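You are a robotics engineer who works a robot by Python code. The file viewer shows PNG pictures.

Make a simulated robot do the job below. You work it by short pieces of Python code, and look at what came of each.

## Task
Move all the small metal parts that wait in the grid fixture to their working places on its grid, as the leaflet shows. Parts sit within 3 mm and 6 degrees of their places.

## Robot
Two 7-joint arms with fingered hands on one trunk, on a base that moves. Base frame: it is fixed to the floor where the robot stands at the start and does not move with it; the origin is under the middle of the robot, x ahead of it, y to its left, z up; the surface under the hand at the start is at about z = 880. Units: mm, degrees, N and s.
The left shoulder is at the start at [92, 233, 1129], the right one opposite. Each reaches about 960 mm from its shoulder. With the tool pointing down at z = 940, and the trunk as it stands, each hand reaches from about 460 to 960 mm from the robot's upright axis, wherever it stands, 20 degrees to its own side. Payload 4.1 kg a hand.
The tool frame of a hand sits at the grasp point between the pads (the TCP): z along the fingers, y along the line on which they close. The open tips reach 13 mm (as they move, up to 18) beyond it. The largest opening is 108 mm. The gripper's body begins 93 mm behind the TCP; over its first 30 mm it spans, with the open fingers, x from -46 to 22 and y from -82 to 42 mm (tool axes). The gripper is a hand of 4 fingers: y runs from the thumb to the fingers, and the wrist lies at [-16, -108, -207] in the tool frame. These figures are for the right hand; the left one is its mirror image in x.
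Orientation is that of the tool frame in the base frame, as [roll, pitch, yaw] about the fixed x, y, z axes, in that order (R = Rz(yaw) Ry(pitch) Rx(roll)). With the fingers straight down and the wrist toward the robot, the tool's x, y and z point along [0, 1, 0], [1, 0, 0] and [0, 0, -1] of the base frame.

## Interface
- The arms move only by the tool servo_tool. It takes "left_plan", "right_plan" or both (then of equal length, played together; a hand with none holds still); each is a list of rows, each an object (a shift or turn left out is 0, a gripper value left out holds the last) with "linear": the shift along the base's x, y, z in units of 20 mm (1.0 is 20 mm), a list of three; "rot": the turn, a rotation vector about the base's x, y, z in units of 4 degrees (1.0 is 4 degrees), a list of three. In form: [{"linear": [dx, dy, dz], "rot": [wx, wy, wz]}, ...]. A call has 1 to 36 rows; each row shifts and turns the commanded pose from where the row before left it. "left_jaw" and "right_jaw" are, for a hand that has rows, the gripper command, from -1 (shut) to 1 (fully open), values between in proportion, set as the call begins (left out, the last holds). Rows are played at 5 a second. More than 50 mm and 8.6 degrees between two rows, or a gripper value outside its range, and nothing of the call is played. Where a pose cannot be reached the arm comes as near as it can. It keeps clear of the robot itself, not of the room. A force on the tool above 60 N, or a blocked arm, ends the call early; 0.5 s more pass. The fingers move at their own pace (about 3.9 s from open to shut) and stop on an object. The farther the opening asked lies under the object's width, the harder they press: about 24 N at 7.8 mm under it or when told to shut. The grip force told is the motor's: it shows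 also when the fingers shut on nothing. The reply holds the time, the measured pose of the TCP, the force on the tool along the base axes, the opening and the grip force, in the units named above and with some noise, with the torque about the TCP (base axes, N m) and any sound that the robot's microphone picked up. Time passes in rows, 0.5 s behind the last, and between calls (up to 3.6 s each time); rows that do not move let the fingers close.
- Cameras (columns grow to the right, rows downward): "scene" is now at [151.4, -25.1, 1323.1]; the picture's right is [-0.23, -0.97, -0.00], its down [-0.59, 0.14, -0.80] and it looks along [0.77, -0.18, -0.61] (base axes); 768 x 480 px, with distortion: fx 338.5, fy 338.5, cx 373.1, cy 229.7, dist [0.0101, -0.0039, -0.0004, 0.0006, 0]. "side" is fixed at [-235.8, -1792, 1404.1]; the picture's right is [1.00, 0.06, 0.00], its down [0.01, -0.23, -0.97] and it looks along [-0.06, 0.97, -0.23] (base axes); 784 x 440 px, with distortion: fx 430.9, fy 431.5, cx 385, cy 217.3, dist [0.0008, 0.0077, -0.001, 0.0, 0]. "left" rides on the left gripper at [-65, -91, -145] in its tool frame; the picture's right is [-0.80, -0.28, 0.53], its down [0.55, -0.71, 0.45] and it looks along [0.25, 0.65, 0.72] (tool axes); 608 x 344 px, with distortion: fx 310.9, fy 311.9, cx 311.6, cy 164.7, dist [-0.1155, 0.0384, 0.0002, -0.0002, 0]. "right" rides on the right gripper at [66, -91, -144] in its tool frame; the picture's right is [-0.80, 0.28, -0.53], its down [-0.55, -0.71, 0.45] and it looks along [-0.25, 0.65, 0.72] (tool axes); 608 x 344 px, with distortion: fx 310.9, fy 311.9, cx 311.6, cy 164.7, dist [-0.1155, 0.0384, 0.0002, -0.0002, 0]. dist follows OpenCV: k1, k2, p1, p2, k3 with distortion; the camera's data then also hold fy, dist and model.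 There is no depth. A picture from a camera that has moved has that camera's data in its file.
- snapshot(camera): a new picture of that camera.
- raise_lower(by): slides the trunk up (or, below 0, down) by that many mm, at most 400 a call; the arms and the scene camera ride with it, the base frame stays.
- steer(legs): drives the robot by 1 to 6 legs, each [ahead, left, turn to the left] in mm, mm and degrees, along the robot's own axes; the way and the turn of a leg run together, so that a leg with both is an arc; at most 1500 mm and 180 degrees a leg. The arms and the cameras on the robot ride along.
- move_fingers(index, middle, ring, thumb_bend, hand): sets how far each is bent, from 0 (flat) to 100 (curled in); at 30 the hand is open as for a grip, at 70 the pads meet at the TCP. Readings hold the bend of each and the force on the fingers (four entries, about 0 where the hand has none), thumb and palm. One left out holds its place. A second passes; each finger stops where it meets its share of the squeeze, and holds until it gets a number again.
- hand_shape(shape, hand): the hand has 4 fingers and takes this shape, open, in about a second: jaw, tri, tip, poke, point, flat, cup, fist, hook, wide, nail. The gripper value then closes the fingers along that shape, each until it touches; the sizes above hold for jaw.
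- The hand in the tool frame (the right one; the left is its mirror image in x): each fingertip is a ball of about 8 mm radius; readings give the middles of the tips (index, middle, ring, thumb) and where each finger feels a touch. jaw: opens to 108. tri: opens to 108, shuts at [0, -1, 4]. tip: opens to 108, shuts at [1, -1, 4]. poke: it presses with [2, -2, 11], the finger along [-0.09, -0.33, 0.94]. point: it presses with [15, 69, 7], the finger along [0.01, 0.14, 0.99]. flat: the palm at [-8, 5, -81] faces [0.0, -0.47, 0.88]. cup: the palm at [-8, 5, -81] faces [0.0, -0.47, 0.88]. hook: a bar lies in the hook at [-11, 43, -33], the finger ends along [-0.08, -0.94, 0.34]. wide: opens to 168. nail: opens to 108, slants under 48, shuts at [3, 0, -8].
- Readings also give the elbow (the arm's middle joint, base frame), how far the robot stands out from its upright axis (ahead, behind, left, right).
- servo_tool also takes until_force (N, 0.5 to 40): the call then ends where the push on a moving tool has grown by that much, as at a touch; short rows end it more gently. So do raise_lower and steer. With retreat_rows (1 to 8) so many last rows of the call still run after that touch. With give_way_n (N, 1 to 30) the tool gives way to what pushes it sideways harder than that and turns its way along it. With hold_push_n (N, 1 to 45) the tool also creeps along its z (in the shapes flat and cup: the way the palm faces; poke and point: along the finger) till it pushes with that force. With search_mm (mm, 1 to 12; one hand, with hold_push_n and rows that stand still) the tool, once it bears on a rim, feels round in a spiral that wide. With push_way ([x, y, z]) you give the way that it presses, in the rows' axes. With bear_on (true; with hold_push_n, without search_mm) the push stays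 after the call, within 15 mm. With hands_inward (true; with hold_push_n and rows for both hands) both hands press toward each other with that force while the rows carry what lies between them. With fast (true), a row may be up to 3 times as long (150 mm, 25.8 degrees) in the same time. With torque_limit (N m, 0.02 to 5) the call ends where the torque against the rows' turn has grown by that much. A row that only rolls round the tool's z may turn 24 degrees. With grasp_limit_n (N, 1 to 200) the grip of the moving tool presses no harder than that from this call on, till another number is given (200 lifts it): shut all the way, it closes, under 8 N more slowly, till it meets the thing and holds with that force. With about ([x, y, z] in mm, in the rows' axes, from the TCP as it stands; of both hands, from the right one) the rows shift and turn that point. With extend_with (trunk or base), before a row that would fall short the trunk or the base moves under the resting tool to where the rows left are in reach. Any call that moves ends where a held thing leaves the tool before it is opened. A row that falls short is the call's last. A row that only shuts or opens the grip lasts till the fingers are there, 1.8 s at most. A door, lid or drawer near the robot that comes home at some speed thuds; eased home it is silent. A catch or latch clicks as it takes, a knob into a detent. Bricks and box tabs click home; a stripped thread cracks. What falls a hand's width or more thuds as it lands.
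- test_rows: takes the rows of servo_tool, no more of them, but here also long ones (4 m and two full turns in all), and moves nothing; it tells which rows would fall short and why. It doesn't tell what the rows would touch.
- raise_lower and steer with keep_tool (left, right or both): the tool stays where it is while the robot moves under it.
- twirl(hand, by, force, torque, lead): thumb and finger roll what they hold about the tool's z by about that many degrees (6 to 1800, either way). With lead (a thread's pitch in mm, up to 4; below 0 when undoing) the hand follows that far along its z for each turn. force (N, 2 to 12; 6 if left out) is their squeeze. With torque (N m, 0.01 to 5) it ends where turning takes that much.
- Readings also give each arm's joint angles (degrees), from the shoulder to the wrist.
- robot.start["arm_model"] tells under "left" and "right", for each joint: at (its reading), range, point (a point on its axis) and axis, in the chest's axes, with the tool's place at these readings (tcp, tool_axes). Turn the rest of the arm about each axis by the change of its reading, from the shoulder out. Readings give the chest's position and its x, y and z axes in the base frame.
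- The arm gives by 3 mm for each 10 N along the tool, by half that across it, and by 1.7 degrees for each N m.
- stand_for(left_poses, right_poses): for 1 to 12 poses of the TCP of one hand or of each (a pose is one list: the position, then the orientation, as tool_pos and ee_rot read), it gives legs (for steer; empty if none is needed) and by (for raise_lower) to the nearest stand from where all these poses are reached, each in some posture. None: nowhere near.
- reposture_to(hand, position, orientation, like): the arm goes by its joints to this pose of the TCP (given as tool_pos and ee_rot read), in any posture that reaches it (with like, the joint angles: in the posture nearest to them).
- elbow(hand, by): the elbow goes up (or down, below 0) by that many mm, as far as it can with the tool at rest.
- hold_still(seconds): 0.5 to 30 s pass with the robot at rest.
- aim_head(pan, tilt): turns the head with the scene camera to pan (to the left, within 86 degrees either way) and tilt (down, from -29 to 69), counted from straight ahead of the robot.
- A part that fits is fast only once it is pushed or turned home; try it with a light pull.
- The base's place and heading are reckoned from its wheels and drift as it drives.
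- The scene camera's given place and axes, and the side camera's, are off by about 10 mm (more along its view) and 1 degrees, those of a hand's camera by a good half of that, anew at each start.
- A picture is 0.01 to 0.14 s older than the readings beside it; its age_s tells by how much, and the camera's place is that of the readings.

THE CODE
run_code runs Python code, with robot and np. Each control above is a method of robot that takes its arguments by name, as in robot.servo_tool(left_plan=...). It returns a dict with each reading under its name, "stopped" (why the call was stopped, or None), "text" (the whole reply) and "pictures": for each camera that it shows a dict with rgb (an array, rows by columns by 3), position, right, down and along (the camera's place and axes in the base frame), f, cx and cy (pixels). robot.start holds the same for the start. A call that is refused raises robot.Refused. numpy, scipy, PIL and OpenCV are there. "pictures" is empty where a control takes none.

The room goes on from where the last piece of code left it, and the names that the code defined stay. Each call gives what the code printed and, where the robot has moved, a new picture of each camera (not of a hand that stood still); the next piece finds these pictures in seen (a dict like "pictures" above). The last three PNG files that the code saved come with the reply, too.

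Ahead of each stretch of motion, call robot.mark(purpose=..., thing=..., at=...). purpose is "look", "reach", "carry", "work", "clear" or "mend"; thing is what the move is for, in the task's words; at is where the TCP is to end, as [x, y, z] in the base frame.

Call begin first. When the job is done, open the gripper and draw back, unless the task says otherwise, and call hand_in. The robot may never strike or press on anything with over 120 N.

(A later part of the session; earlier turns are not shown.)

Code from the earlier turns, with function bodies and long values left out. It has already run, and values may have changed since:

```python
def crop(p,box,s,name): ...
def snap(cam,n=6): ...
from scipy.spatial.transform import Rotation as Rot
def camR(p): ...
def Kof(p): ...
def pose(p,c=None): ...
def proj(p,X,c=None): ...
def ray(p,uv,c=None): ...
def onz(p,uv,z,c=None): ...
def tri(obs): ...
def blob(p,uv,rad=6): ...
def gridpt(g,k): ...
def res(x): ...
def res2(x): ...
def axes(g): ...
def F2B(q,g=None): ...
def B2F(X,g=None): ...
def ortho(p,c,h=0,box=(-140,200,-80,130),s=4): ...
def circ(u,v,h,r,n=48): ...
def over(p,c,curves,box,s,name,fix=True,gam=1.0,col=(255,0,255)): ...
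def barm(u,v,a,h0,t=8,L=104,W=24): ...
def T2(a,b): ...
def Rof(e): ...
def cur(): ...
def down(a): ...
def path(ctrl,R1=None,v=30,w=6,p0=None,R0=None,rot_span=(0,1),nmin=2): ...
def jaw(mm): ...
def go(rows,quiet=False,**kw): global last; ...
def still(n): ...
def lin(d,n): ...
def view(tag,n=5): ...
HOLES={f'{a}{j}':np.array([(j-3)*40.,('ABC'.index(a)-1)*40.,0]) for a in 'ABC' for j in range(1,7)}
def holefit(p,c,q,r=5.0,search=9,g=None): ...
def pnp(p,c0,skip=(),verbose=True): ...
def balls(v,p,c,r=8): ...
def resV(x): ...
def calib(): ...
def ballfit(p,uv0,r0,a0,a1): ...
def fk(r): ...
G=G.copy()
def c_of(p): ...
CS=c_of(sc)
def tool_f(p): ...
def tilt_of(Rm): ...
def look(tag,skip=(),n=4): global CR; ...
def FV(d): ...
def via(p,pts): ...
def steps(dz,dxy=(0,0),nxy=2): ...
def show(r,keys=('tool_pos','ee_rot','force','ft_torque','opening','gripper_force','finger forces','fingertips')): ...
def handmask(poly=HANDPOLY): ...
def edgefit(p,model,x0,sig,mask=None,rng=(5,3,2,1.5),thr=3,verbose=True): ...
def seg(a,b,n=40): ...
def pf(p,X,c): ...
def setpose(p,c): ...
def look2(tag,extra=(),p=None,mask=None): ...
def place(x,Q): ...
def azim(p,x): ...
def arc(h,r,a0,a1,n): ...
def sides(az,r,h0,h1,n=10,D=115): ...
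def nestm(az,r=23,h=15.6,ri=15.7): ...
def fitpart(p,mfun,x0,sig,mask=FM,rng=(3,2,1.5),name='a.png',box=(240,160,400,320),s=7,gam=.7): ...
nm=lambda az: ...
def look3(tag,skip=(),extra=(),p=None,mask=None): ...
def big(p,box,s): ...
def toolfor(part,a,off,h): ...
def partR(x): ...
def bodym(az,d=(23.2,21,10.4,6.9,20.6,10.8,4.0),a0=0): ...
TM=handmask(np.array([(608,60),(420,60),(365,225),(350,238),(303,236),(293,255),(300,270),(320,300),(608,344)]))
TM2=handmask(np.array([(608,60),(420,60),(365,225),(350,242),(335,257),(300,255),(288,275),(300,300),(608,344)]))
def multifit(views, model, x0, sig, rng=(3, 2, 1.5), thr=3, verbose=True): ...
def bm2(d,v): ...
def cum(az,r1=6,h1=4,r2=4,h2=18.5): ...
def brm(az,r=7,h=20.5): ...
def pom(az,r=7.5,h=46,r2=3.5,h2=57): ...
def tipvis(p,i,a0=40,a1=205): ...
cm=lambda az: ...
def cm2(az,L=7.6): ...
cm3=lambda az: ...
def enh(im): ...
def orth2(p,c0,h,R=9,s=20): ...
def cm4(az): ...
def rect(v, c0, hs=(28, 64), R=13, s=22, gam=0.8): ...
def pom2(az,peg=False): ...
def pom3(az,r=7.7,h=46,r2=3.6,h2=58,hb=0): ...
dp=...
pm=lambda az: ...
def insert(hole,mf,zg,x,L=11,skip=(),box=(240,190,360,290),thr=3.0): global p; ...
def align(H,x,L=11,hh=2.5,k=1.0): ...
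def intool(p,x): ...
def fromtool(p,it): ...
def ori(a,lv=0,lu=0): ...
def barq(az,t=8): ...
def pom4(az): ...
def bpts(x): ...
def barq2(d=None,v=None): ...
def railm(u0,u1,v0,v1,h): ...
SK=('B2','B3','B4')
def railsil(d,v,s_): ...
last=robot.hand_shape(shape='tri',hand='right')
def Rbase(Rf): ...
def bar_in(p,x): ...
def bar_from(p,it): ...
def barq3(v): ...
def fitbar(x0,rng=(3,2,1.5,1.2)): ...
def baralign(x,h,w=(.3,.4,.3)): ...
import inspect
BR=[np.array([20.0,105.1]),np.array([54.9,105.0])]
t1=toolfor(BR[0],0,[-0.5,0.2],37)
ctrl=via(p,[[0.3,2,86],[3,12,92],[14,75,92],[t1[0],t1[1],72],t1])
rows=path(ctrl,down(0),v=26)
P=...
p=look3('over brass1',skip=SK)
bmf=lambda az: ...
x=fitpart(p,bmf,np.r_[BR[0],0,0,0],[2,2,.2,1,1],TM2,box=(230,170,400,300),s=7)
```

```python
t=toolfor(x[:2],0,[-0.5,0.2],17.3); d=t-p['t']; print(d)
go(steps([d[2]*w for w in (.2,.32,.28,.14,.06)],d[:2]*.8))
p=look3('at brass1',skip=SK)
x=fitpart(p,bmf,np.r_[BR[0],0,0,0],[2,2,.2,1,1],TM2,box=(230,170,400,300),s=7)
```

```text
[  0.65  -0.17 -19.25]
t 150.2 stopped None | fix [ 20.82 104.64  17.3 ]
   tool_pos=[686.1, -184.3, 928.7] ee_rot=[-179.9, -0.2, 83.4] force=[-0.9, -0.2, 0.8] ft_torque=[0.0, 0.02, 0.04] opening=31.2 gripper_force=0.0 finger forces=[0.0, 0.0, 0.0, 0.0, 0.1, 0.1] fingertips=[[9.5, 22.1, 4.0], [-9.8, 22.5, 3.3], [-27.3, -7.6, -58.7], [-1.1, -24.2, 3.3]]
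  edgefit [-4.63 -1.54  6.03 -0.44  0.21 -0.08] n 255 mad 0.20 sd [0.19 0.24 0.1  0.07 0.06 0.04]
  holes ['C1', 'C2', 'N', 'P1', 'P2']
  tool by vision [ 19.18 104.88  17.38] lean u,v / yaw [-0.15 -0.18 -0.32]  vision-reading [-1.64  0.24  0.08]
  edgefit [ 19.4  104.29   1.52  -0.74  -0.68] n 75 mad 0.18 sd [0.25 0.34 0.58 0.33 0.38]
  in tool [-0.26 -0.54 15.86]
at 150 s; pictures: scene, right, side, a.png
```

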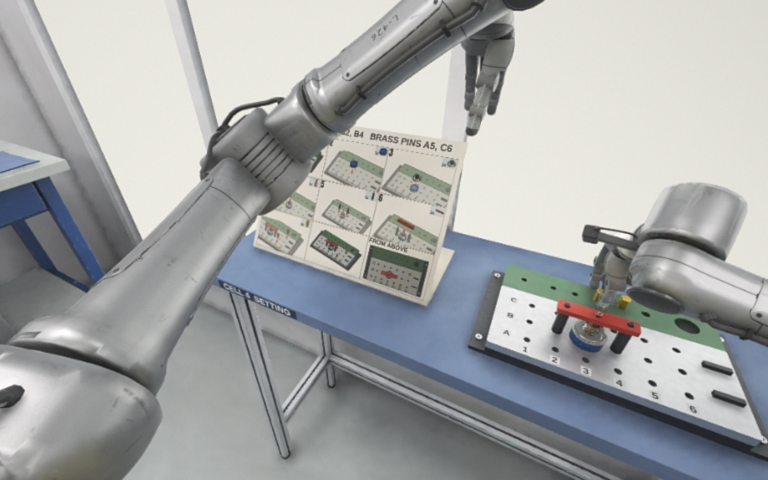

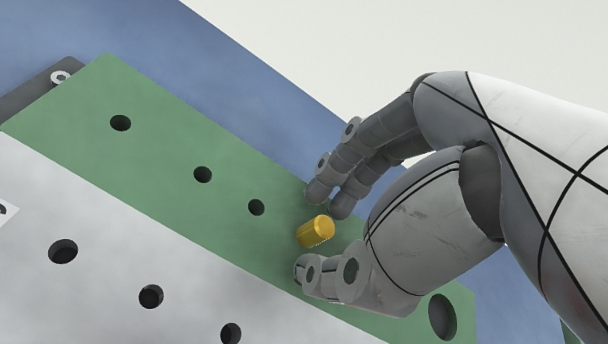

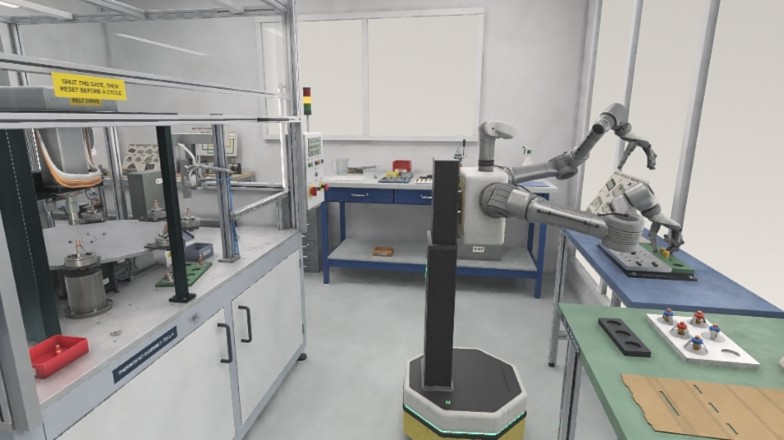

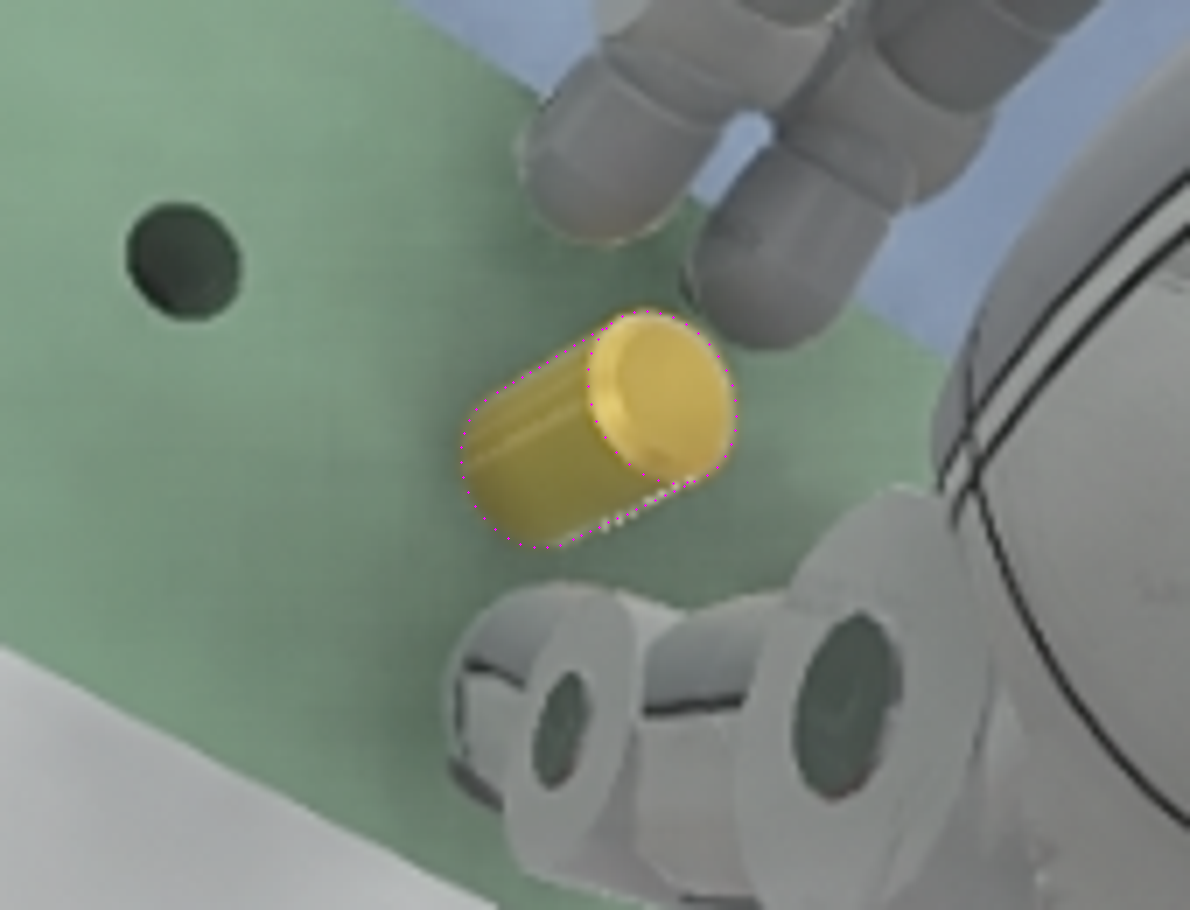

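```python
bmf=lambda az:brm(az,7.0,20.4)
x=fitpart(p,bmf,np.r_[BR[0],0,0,0],[2,2,.01,2,2],TM2,box=(230,170,400,300),s=7,name=None)
go(still(4),right_jaw=-1,grasp_limit_n=6)
p=look3('grip brass1',skip=SK)
x=fitpart(p,bmf,np.r_[BR[0],0,0,0],[2,2,.01,2,2],TM,box=(250,180,380,290),s=8)
print(last['right_touch'])
```

```text
edgefit [ 20.08 105.17   0.    -0.68  -0.6 ] n 75 mad 0.13 sd [0.09 0.1  0.01 0.32 0.36]
  in tool [-0.95  0.35 17.38]
t 152.7 stopped None | fix [ 20.91 104.75  17.4 ]
   tool_pos=[686.2, -184.4, 928.8] ee_rot=[-180.0, -0.2, 83.4] force=[0.2, 0.1, 0.0] ft_torque=[-0.01, 0.03, -0.01] opening=8.3 gripper_force=5.7 finger forces=[2.7, 2.0, 0.0, 0.1, 4.1, 0.0] fingertips=[[9.4, 11.1, 3.7], [-10.4, 7.0, 3.3], [-26.8, -7.2, -69.1], [-0.4, -13.8, 3.6]]
   + right_mean force [0.18, -0.07, 0.04]
   + right_touch [[6.3, 6.1, 4.3], [-3.5, 4.4, 3.9], None, [1.4, -5.6, 2.7]]
  edgefit [-4.88 -1.16  6.23 -0.47  0.23 -0.1 ] n 254 mad 0.11 sd [0.18 0.25 0.09 0.07 0.06 0.04]
  holes ['C1', 'C2', 'N', 'P1', 'P2']
  tool by vision [ 19.43 104.65  17.06] lean u,v / yaw [-0.12 -0.19 -0.33]  vision-reading [-1.48 -0.09 -0.34]
  edgefit [ 19.83 105.1   -0.    -2.05   0.61] n 53 mad 0.13 sd [0.1  0.17 0.01 0.35 0.57]
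  in tool [-0.43  0.5  17.06]
[[6.3, 6.1, 4.3], [-3.5, 4.4, 3.9], None, [1.4, -5.6, 2.7]]
at 153 s; pictures: scene, right, side, a.png
```

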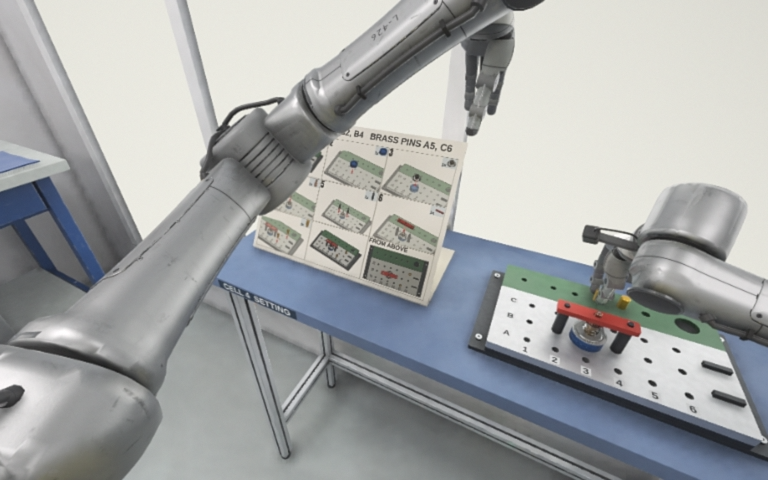

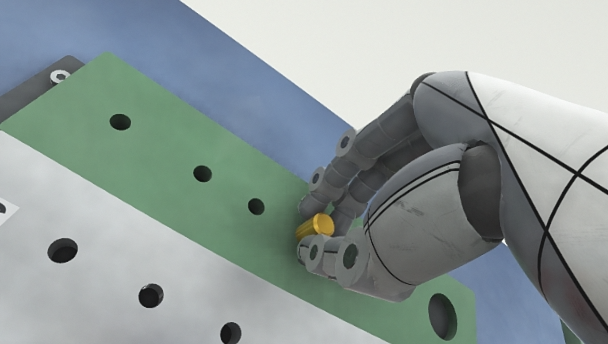

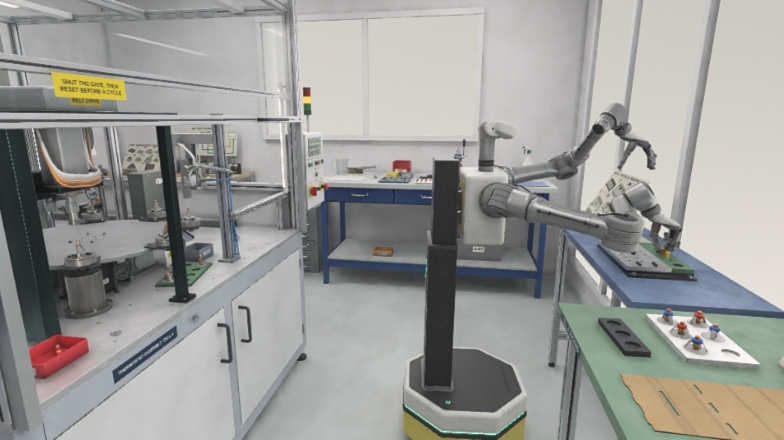

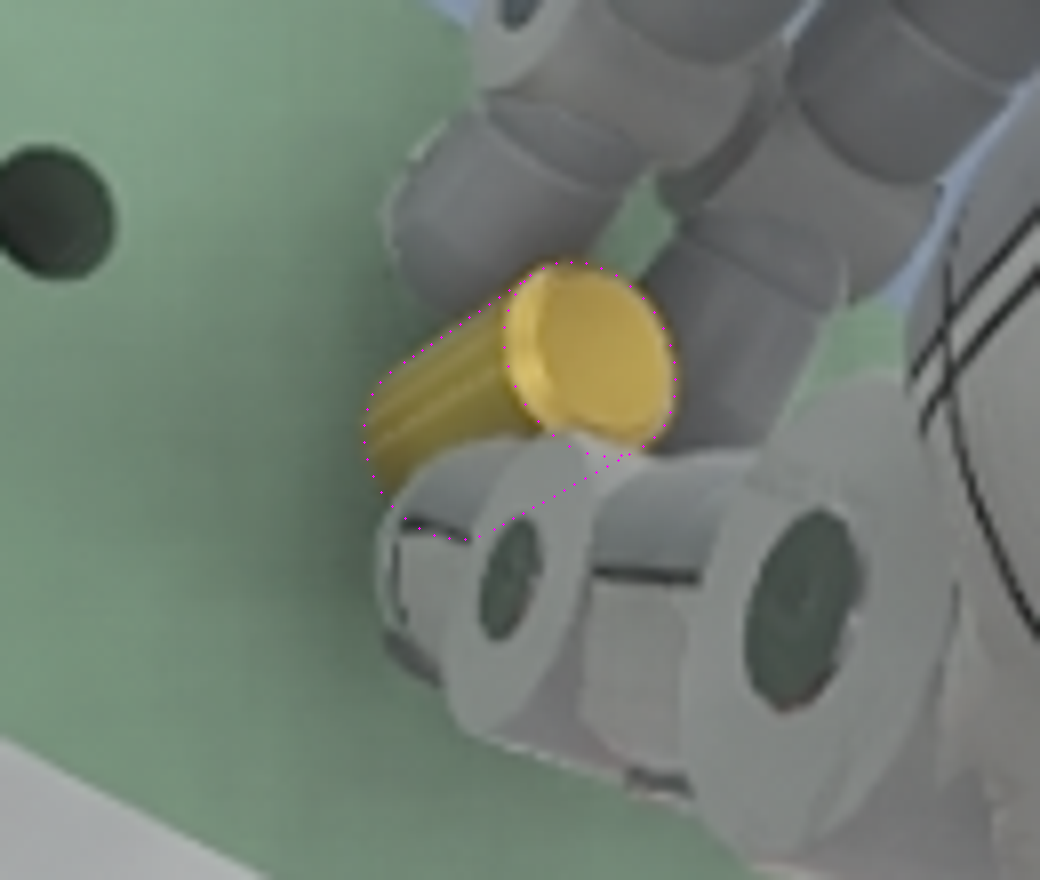

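```python
it=intool(p,x); zg=p['t'][2]
robot.mark(purpose='carry',thing='brass pin',at=F2B([79.5,-40.4,17.1]).tolist())
go(steps([1.5,3.5,5,6,6]))
p=look3('lift brass1',skip=SK)
x=fitpart(p,bmf,fromtool(p,it),[2,2,.02,4,4],TM,box=(250,180,380,290),s=8)
print(last['right_touch'])
crop(p,(250,180,380,290),8,'b.png')
```

```text
t 154.2 stopped None | fix [ 19.99 104.85  40.1 ]
   tool_pos=[686.4, -183.5, 951.5] ee_rot=[-180.0, -0.2, 83.4] force=[0.6, 0.3, -0.2] ft_torque=[0.02, 0.01, -0.04] opening=8.4 gripper_force=6.1 finger forces=[3.6, 2.2, 0.0, 0.0, 4.7, 0.1] fingertips=[[9.4, 11.1, 3.7], [-10.4, 7.0, 3.3], [-27.2, -4.1, -70.0], [-0.4, -13.8, 3.6]]
   + right_touch [[5.7, 6.6, 4.6], [-4.0, 3.6, 4.2], None, [0.6, -6.4, 3.0]]
  edgefit [-4.45 -2.37  7.   -0.49  0.19 -0.11] n 262 mad 0.11 sd [0.24 0.33 0.12 0.09 0.07 0.05]
  holes ['C1', 'C2', 'N', 'P1', 'P2']
  tool by vision [ 19.68 104.67  39.43] lean u,v / yaw [-0.15 -0.2  -0.32]  vision-reading [-0.31 -0.18 -0.67]
  edgefit [ 20.46 104.73  22.37  -3.29   2.47] n 51 mad 0.13 sd [0.11 0.2  0.02 0.36 0.64]
  in tool [-0.83  0.13 17.06]
[[5.7, 6.6, 4.6], [-4.0, 3.6, 4.2], None, [0.6, -6.4, 3.0]]
at 154 s; pictures: scene, right, side, a.png, b.png
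```

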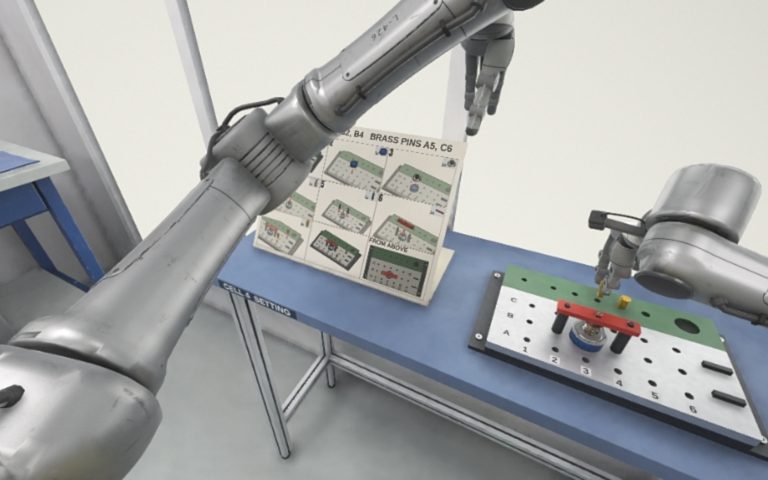

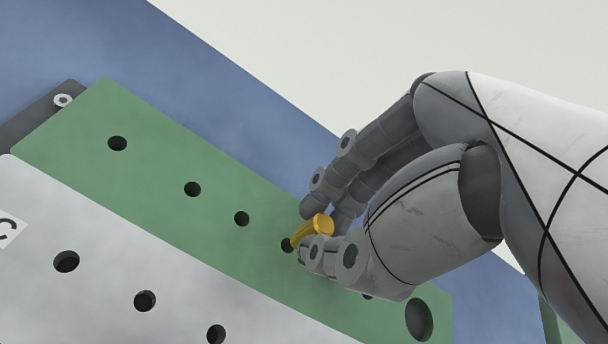

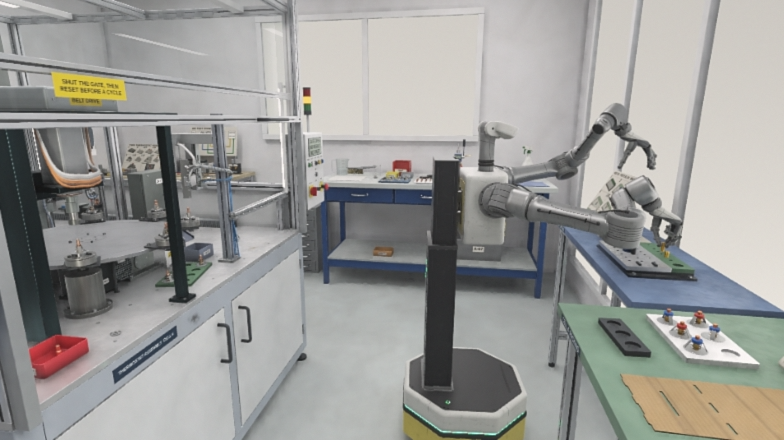

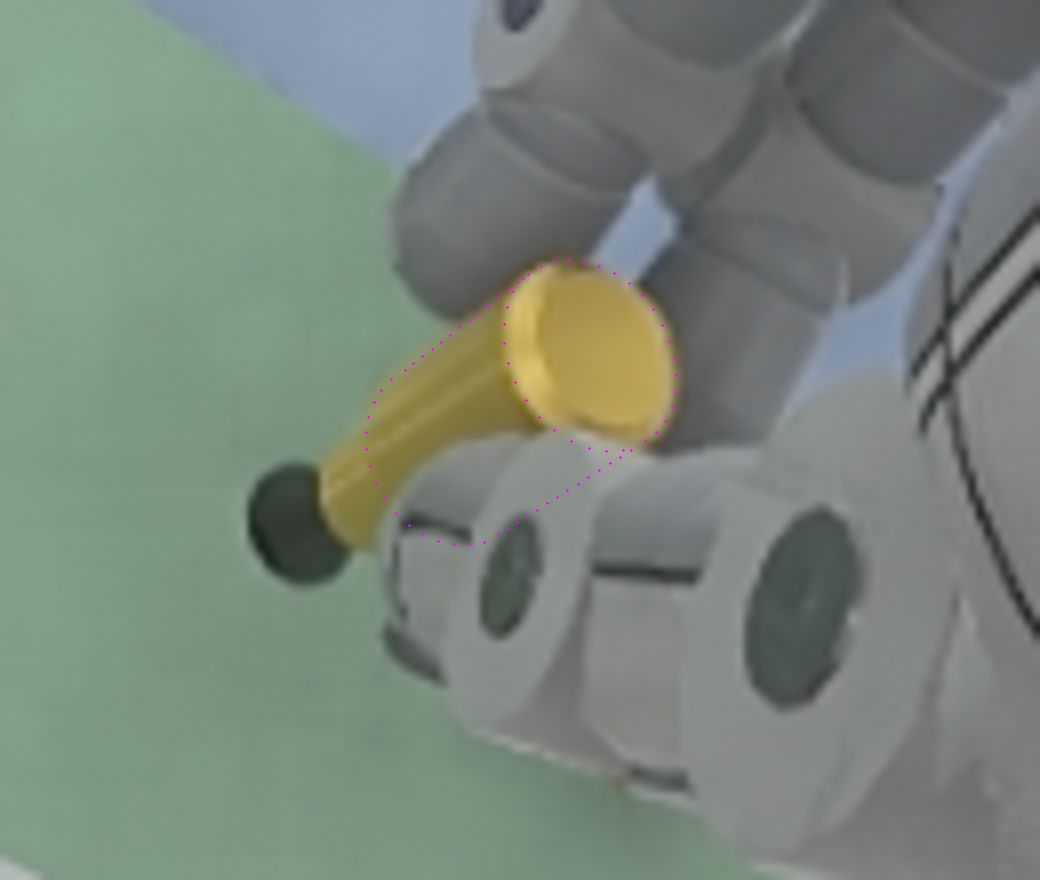

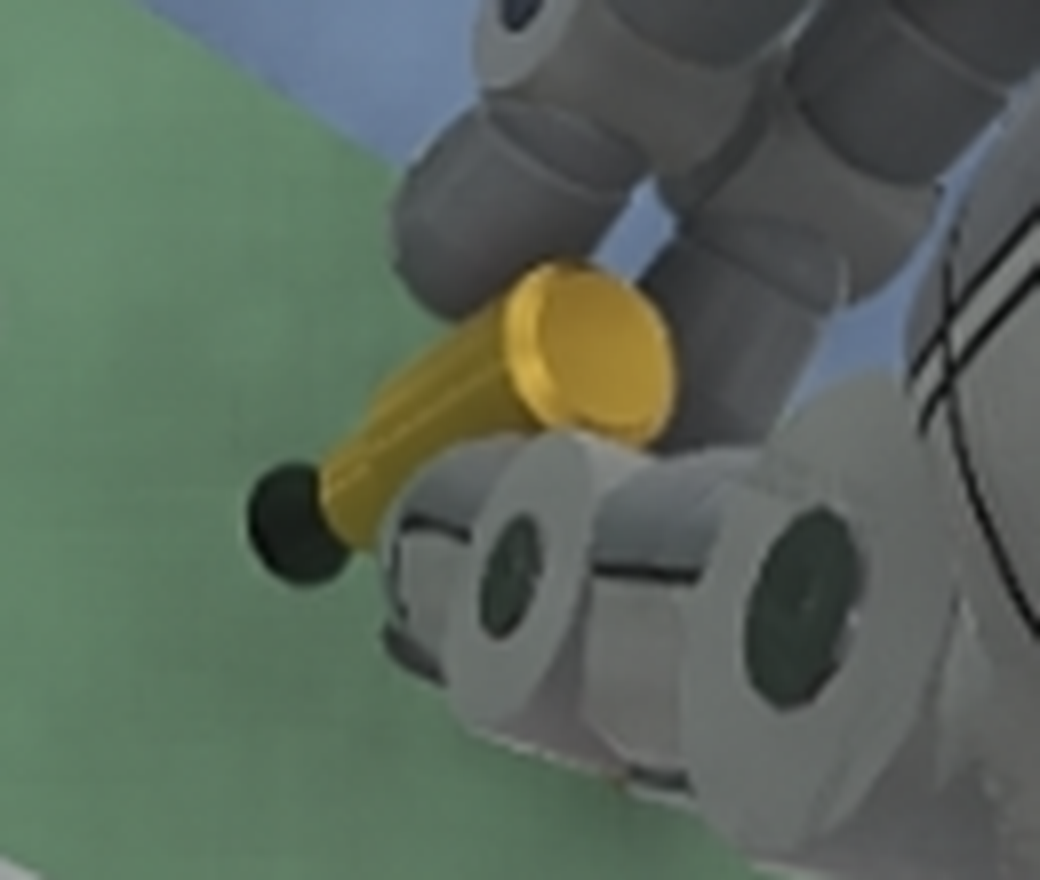

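```python
def bmp(az,r=7.0,h=20.4,rp=4.75,L=11):
    return [arc(h,r,az+1.6,az+4.7,18),arc(h,r,az-1.3,az+1.3,14),arc(-L,rp,az-1.4,az+1.4,16)]+sides(az,r,1,h-1,14)+sides(az,rp,-L+.5,-4,6)
x=fitpart(p,bmp,fromtool(p,it),[2,2,.02,4,4],TM,box=(250,180,380,290),s=8)
```

```text
  edgefit [ 19.99 104.67  22.37  -1.9    2.36] n 61 mad 0.15 sd [0.06 0.08 0.02 0.21 0.28]
  in tool [-0.36  0.06 17.06]
at 154 s; pictures: a.png
```

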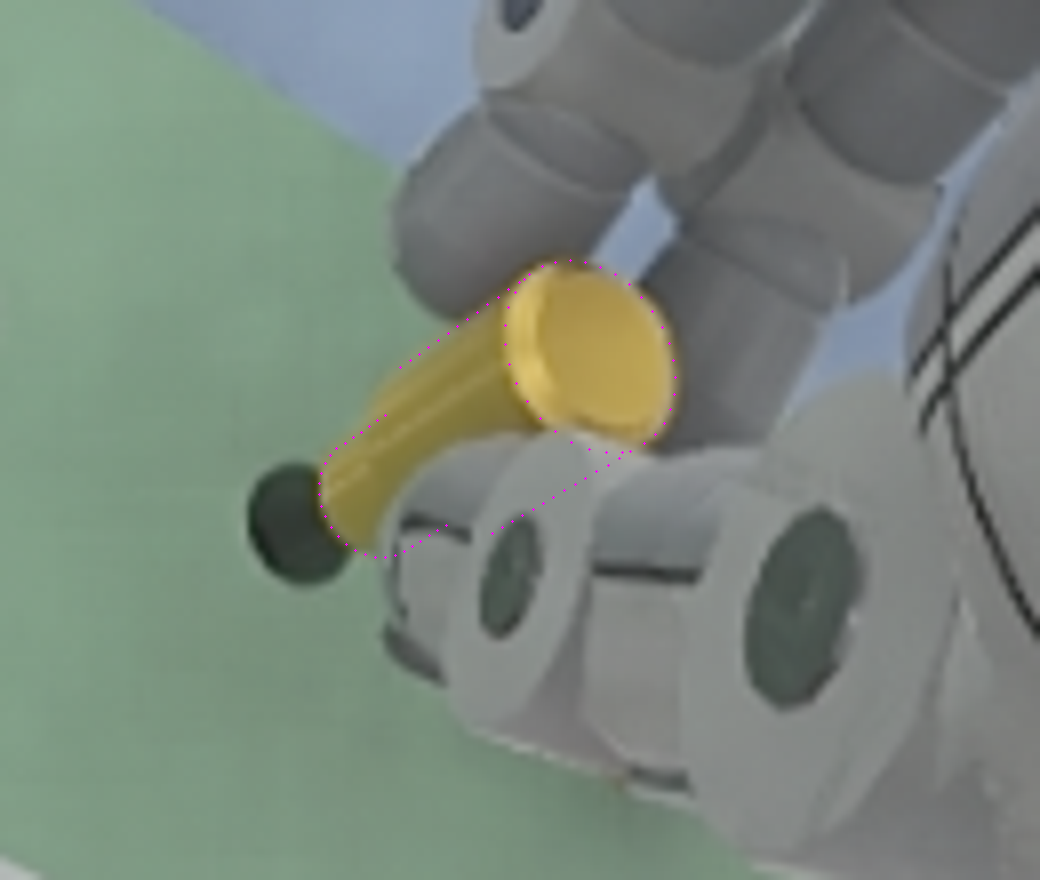

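```python
it=intool(p,x)
def goal(H,it,a,hf,L=11):
    # tool pose that holds the part upright with its foot hf over H
    Rf=Rot.from_euler('z',G[3],degrees=True)
    R0=Rf.inv()*down(a); ax=R0.apply(it[1]); rv=np.cross(ax,[0,0,1]); R1=Rot.from_rotvec(rv)*R0
    t=np.r_[H[:2],hf+L]-R1.apply(it[0])
    dR=R1*Rot.from_matrix(p['Rm']).inv()
    return t,Rf*dR*Rf.inv()*cur()[1]
t,R1=goal(HOLES['A5'],it,-12,6.5); print(t,R1.as_euler('xyz',degrees=True))
ctrl=via(p,[[22,101,56],[88,62,62],[96,-14,58],[t[0]+1,t[1],48],t])
rows=path(ctrl,R1,v=22)
P=p['t'].copy()
for r_ in rows:
    P=P+B2F(np.array(G[:3])+np.array(r_['linear'])*20); print(P.round(1))
print(robot.test_rows(right_plan=rows)['text'][:400])
```

```text
[ 79.26 -40.11  34.55] [-178.09   -2.55  -18.33]
[ 19.8 104.5  40.3]
[ 20.4 103.8  42.6]
[ 22.1 102.4  45.9]
[ 25.2 100.   49.5]
[30.  96.8 52.8]
[36.  93.  55.4]
[43.2 88.6 57.3]
[51.2 83.8 58.6]
[59.8 78.5 59.4]
[68.2 72.  60.1]
[75.9 64.  60.6]
[82.3 54.8 60.8]
[87.3 44.4 60.7]
[90.5 33.4 60.4]
[92.2 22.2 59.9]
[93.  11.2 59.2]
[93.3  0.6 58.2]
[92.9 -9.4 57. ]
[ 91.4 -18.6  55.4]
[ 88.5 -26.4  53.3]
[ 84.9 -32.4  50.3]
[ 82.1 -36.7  46.2]
[ 80.4 -39.   41.7]
[ 79.6 -39.9  37.9]
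[ 79.3 -40.1  35.4]
[ 79.3 -40.1  34.5]
every row is in reach
right fingertips at the last pose, as now bent (base frame): [[541.0, -240.0, 942.0], [524.0, -231.0, 942.0], [508.0, -216.0, 1016.0], [540.0, -215.0, 944.0]]
at 154 s; pictures: scene, side
```

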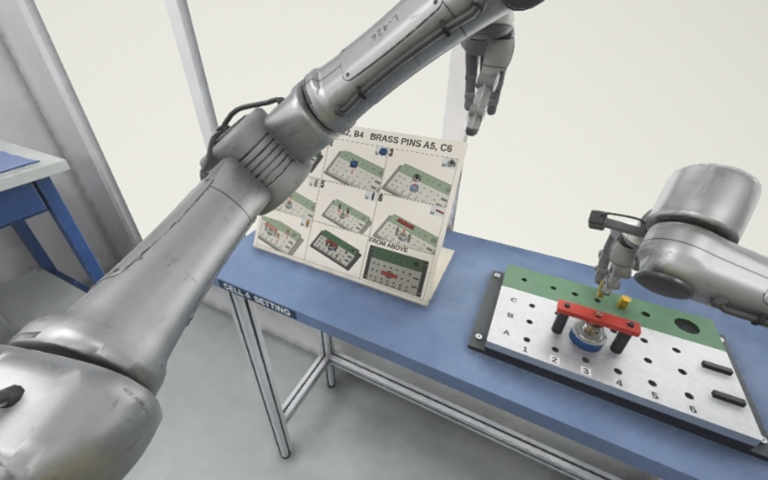

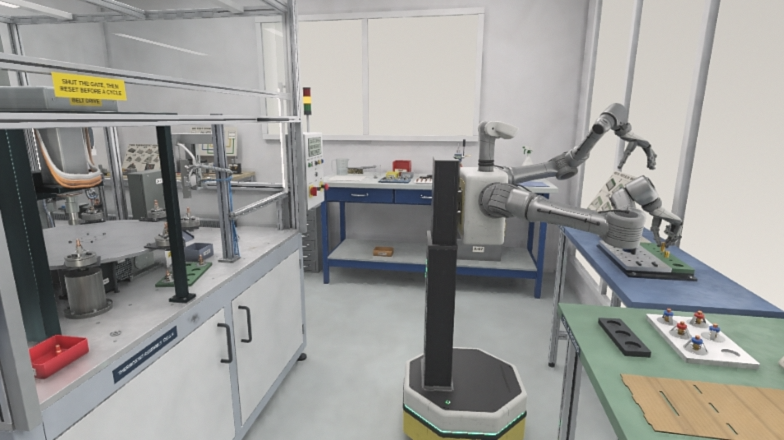

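```python
Rf=Rot.from_matrix(np.c_[FV([1,0,0]),FV([0,1,0]),FV([0,0,1])])
def goal(H,it,a,hf,L=11):
    R0=Rf.inv()*down(a); ax=R0.apply(it[1]); rv=np.cross(ax,[0,0,1]); R1=Rot.from_rotvec(rv)*R0
    t=np.r_[H[:2],hf+L]-R1.apply(it[0])
    dR=R1*Rot.from_matrix(p['Rm']).inv()
    return t,Rf*dR*Rf.inv()*cur()[1]
t,R1=goal(HOLES['A5'],it,-12,6.5); print(t,R1.as_euler('xyz',degrees=True),tilt_of((Rf.inv()*R1).as_matrix()))
ctrl=via(p,[[22,101,56],[88,62,62],[96,-14,58],[t[0]+1,t[1],48],t])
rows=path(ctrl,R1,v=24); print(len(rows))
print(robot.test_rows(right_plan=rows)['text'][:400])
```

```text
[ 80.11 -40.74  34.55] [177.65  -2.11  71.76] [ -1.58   2.74 -12.  ]
13
every row is in reach
right fingertips at the last pose, as now bent (base frame): [[549.0, -223.0, 943.0], [539.0, -240.0, 942.0], [519.0, -254.0, 1016.0], [523.0, -224.0, 943.0]]
at 154 s; pictures: scene, side
```

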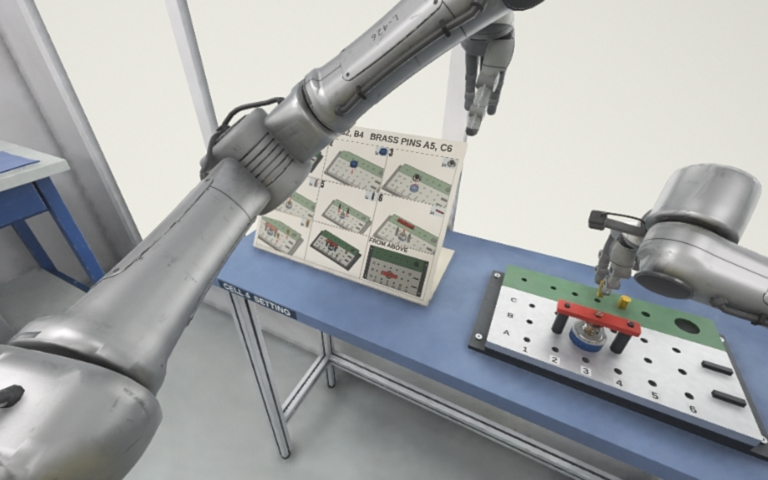

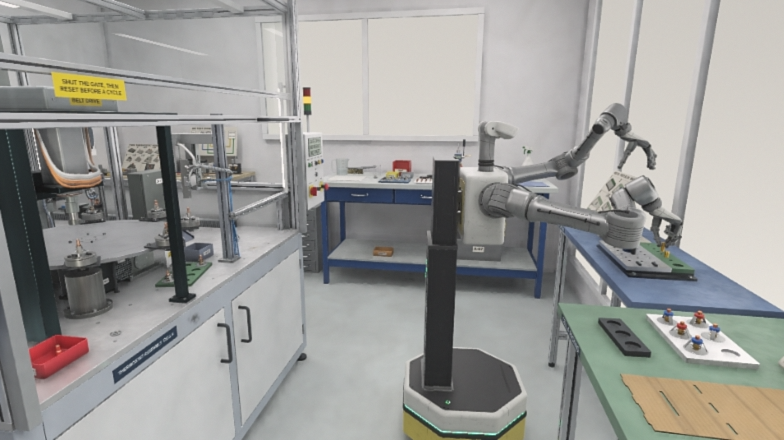

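```python
go(rows)
p=look('over A5',SK+('A5','C2','C3','C4','C1','B1'))
print(list(p['holes']))
x=fitpart(p,bmp,fromtool(p,it),[2,2,.02,4,4],TM,box=(250,180,380,290),s=8)
print('foot',place(x,[0,0,-11]))
over(p,p['c'],[circ(*q,5.0,30) for q in HOLES.values()],(0,0,608,344),2,'b.png');
```

```text
t 157.3 stopped None | fix [ 81.77 -40.33  35.3 ]
   tool_pos=[535.3, -228.9, 946.7] ee_rot=[177.6, -1.9, 72.1] force=[-0.3, 0.9, -0.4] ft_torque=[-0.03, 0.03, 0.01] opening=5.0 gripper_force=6.1 finger forces=[3.6, 3.0, 0.0, 0.0, 5.2, 0.1] fingertips=[[9.3, 10.3, 5.1], [-9.3, 7.1, 5.1], [-27.2, -4.1, -70.0], [-0.4, -13.8, 3.6]]
   + right_touch [[6.8, 6.1, 4.0], [-4.3, 3.8, 3.9], None, [2.3, -5.8, 2.8]]
pnp 5 rms 0.03 r 5.02 c [-5.65 -0.68  6.64 -0.34  0.35  0.13]
  tool by vision [ 81.52 -39.52  35.27] lean u,v / yaw [ -1.42   2.75 -11.69]  vision-reading [-0.26  0.81 -0.03]
['A2', 'A3', 'A4', 'P1', 'P2']
  edgefit [ 80.16 -39.5   18.22   1.48   0.81] n 57 mad 0.19 sd [0.08 0.07 0.02 0.24 0.27]
  in tool [ 0.76 -0.97 17.06]
foot [ 79.87 -39.65   7.23]
at 157 s; pictures: scene, right, side, a.png, b.png
```

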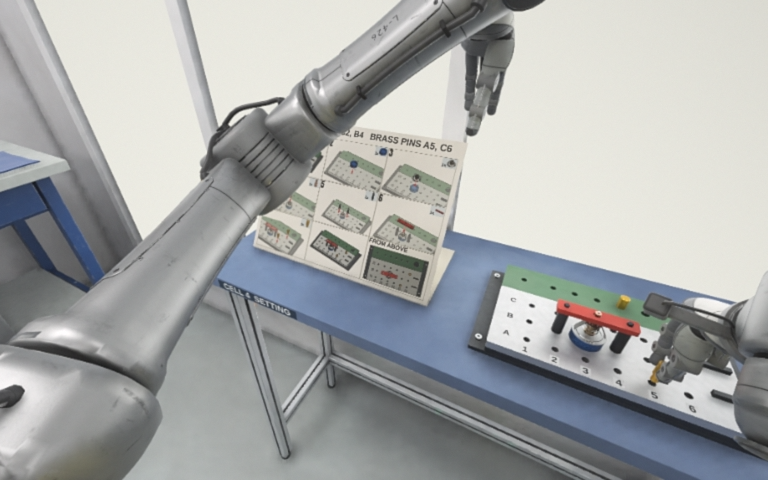

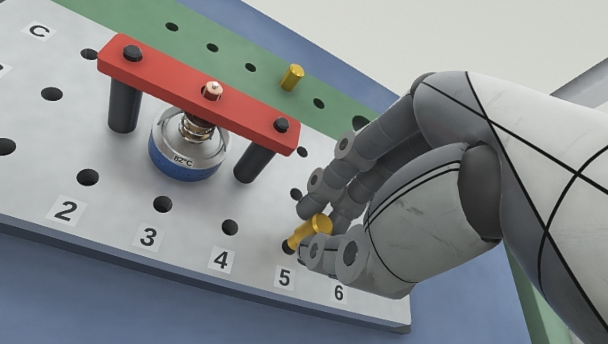

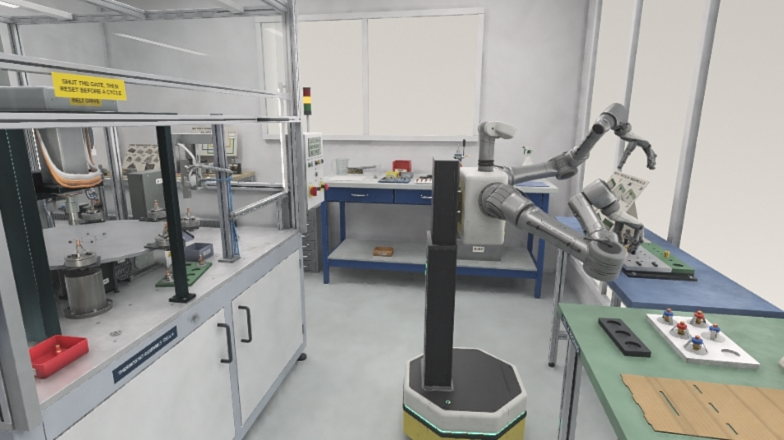

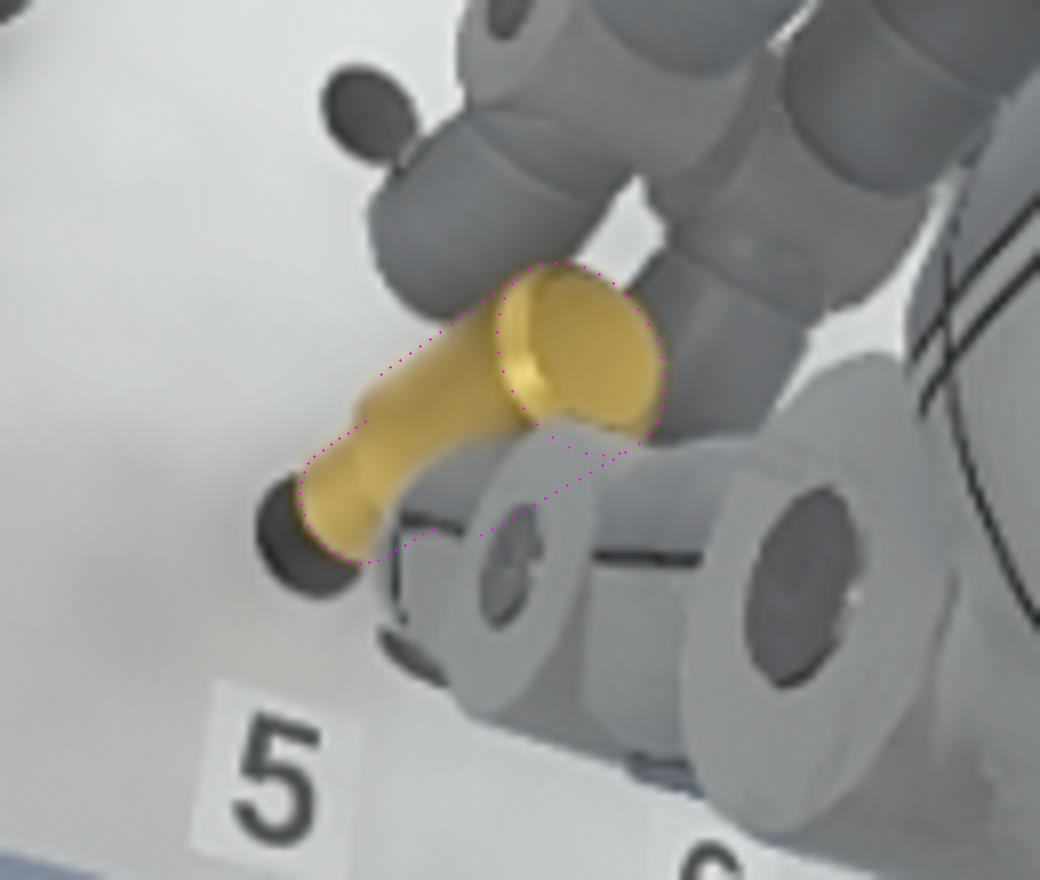

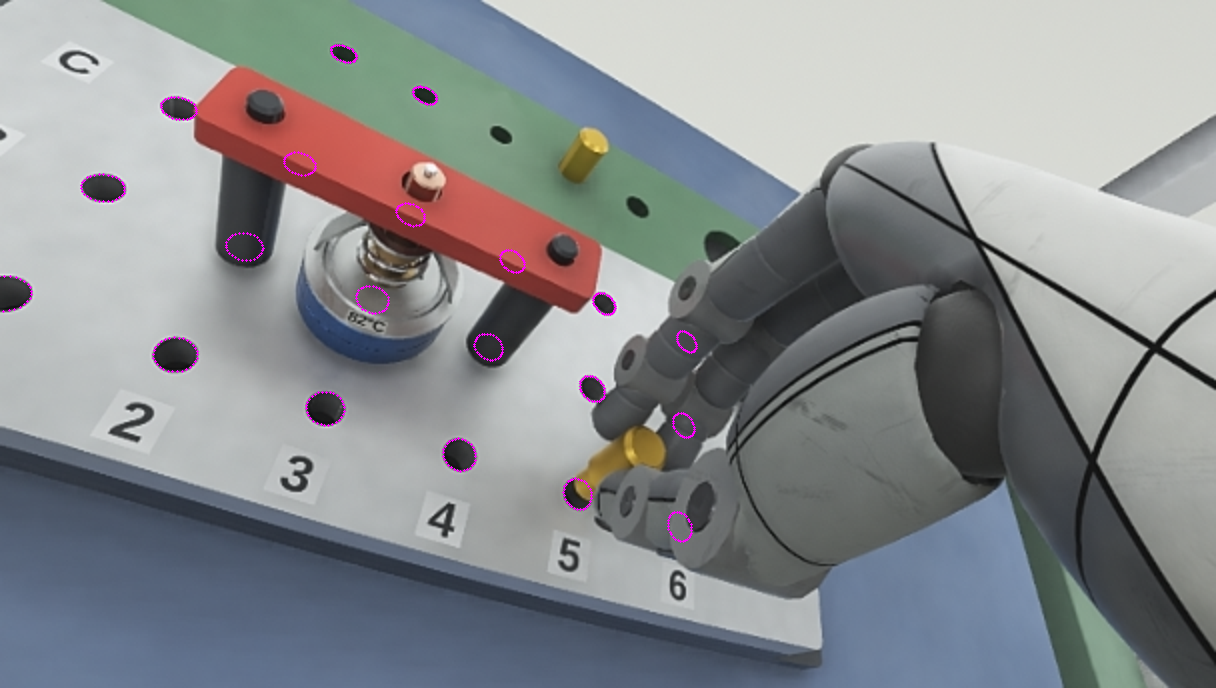

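```python
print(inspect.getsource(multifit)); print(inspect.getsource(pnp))
sc=snap('scene',12); cs=pnp(sc,CS,skip=SK+('A5','B5','B6','C5','C6','C2','C3','C4'))
x2=fitpart(p,bmp,x,[2,2,2,4,4],TM,name=None)
over(sc,sc['c'],[place(x,q) for q in bmp(azim(sc,x))]+[circ(80,-40,0,5,20)],(630,345,690,400),16,'a.png');
```

```text
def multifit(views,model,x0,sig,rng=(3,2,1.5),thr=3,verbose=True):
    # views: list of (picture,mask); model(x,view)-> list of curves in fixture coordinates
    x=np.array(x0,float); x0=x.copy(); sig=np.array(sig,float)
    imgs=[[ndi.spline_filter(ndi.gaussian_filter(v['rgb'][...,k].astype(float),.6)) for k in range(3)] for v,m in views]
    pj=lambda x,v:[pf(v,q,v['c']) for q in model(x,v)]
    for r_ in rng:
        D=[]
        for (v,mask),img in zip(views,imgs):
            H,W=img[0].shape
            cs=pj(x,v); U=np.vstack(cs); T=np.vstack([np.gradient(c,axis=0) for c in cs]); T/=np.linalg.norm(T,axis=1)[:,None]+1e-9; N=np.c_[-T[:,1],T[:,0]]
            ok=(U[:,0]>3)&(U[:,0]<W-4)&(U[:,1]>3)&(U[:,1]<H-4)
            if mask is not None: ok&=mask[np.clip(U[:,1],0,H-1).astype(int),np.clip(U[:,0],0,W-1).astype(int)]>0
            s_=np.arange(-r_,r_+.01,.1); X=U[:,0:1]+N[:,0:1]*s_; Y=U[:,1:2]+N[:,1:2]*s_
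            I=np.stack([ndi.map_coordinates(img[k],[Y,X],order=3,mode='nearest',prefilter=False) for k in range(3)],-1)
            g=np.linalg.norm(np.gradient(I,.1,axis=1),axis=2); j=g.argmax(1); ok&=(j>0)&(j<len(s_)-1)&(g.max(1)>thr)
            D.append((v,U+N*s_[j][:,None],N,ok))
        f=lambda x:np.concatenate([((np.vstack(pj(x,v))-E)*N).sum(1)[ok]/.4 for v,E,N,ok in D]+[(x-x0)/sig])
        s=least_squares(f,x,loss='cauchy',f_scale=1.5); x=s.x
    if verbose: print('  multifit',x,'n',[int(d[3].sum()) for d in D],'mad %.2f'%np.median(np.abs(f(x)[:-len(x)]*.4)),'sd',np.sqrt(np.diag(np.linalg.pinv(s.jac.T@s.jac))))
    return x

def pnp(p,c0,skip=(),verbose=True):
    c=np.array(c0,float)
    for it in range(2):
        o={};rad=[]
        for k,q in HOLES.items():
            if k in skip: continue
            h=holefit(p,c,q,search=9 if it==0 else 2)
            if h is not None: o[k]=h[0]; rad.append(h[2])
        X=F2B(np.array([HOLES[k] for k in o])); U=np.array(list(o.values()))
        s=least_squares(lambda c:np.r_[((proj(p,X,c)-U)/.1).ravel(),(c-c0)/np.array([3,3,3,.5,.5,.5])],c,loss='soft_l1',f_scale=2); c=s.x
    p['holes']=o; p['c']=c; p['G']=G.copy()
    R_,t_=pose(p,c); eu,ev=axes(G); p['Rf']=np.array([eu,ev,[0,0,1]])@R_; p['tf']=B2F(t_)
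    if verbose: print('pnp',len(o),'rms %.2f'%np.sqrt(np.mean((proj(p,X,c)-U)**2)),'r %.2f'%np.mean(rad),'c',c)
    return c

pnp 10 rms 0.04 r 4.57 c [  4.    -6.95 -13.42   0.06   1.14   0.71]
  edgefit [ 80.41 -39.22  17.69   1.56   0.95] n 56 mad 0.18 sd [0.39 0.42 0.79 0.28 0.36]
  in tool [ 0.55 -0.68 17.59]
at 157 s; pictures: a.png
```

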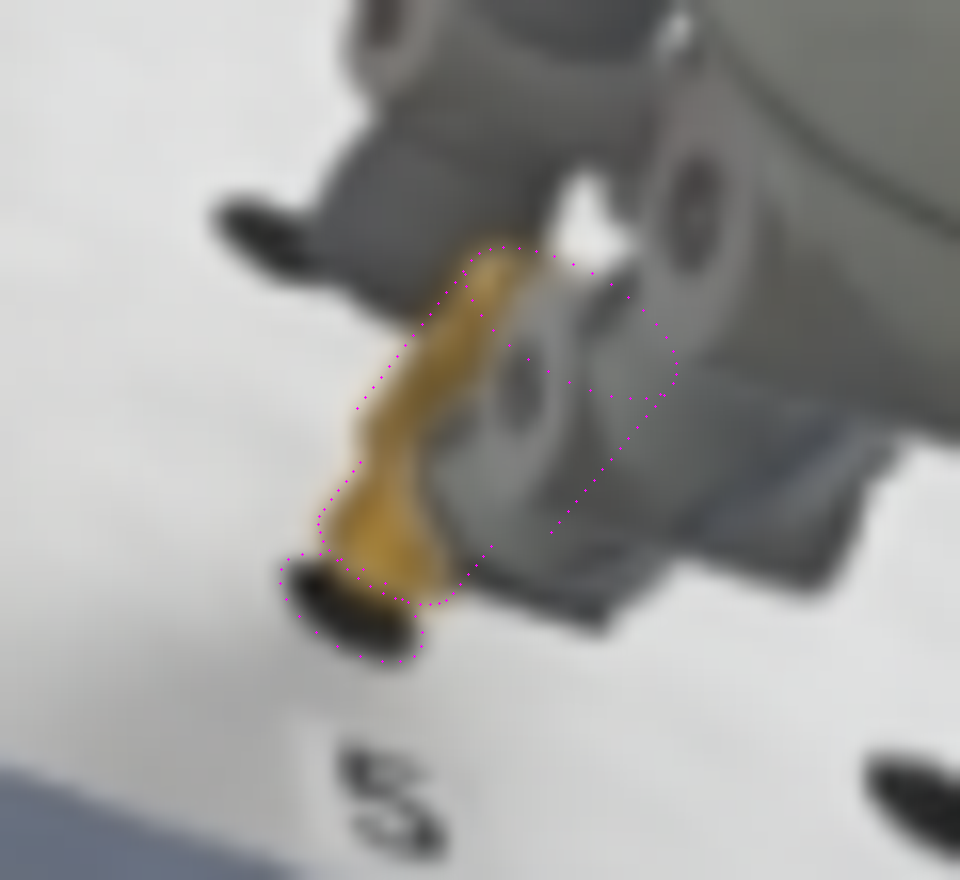

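```python
SKA=SK+('A5','C2','C3','C4','C1','B5','C5','B6','C6','A6')
it=intool(p,x2); H=HOLES['A5']
align(H,x2,k=.8)
p=look('near A5',SKA); print(list(p['holes']))
x=fitpart(p,bmp,fromtool(p,it),[2,2,.4,4,4],TM,box=(250,180,380,290),s=8,name='b.png')
f=place(x,[0,0,-11]); print('foot',f)
e=(H-f)[:2]
if np.hypot(*e)<1.0 and np.hypot(*x[3:5])<3:
    it=intool(p,x)
    if np.hypot(*e)<.3: e=e*0
    go(steps([-.4,-.7,-1,-1]+[-1.4]*11,e*.8),until_force=3)
    p=look('in A5',SKA)
    x=fitpart(p,bmf,fromtool(p,it),[2,2,.6,4,4],TM,box=(250,180,380,290),s=8)
```

```text
t 158.4 stopped None | fix [ 79.59 -38.76  30.8 ]
   tool_pos=[537.1, -226.9, 942.2] ee_rot=[177.0, -1.1, 71.8] force=[0.6, 0.1, -0.7] ft_torque=[0.01, 0.03, 0.02] opening=5.0 gripper_force=5.9 finger forces=[3.8, 3.5, 0.0, 0.0, 5.0, 0.0] fingertips=[[9.1, 10.0, 3.9], [-9.3, 7.1, 5.1], [-27.2, -4.1, -70.0], [-0.4, -13.8, 3.6]]
   + right_touch [[6.0, 6.0, 3.8], [-4.3, 2.9, 3.5], None, [0.8, -6.7, 3.8]]
pnp 6 rms 0.04 r 5.03 c [-5.27 -1.14  6.01 -0.37  0.34 -0.07]
  tool by vision [ 80.22 -38.37  31.67] lean u,v / yaw [ -0.32   3.05 -12.  ]  vision-reading [0.63 0.39 0.87]
['A2', 'A3', 'A4', 'B1', 'P1', 'P2']
  edgefit [ 79.69 -38.08  13.96   0.92   0.7 ] n 57 mad 0.17 sd [0.21 0.21 0.37 0.25 0.3 ]
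  in tool [ 0.28 -0.73 17.7 ]
foot [ 79.52 -38.22   2.96]
at 158 s; pictures: scene, right, side, b.png
```

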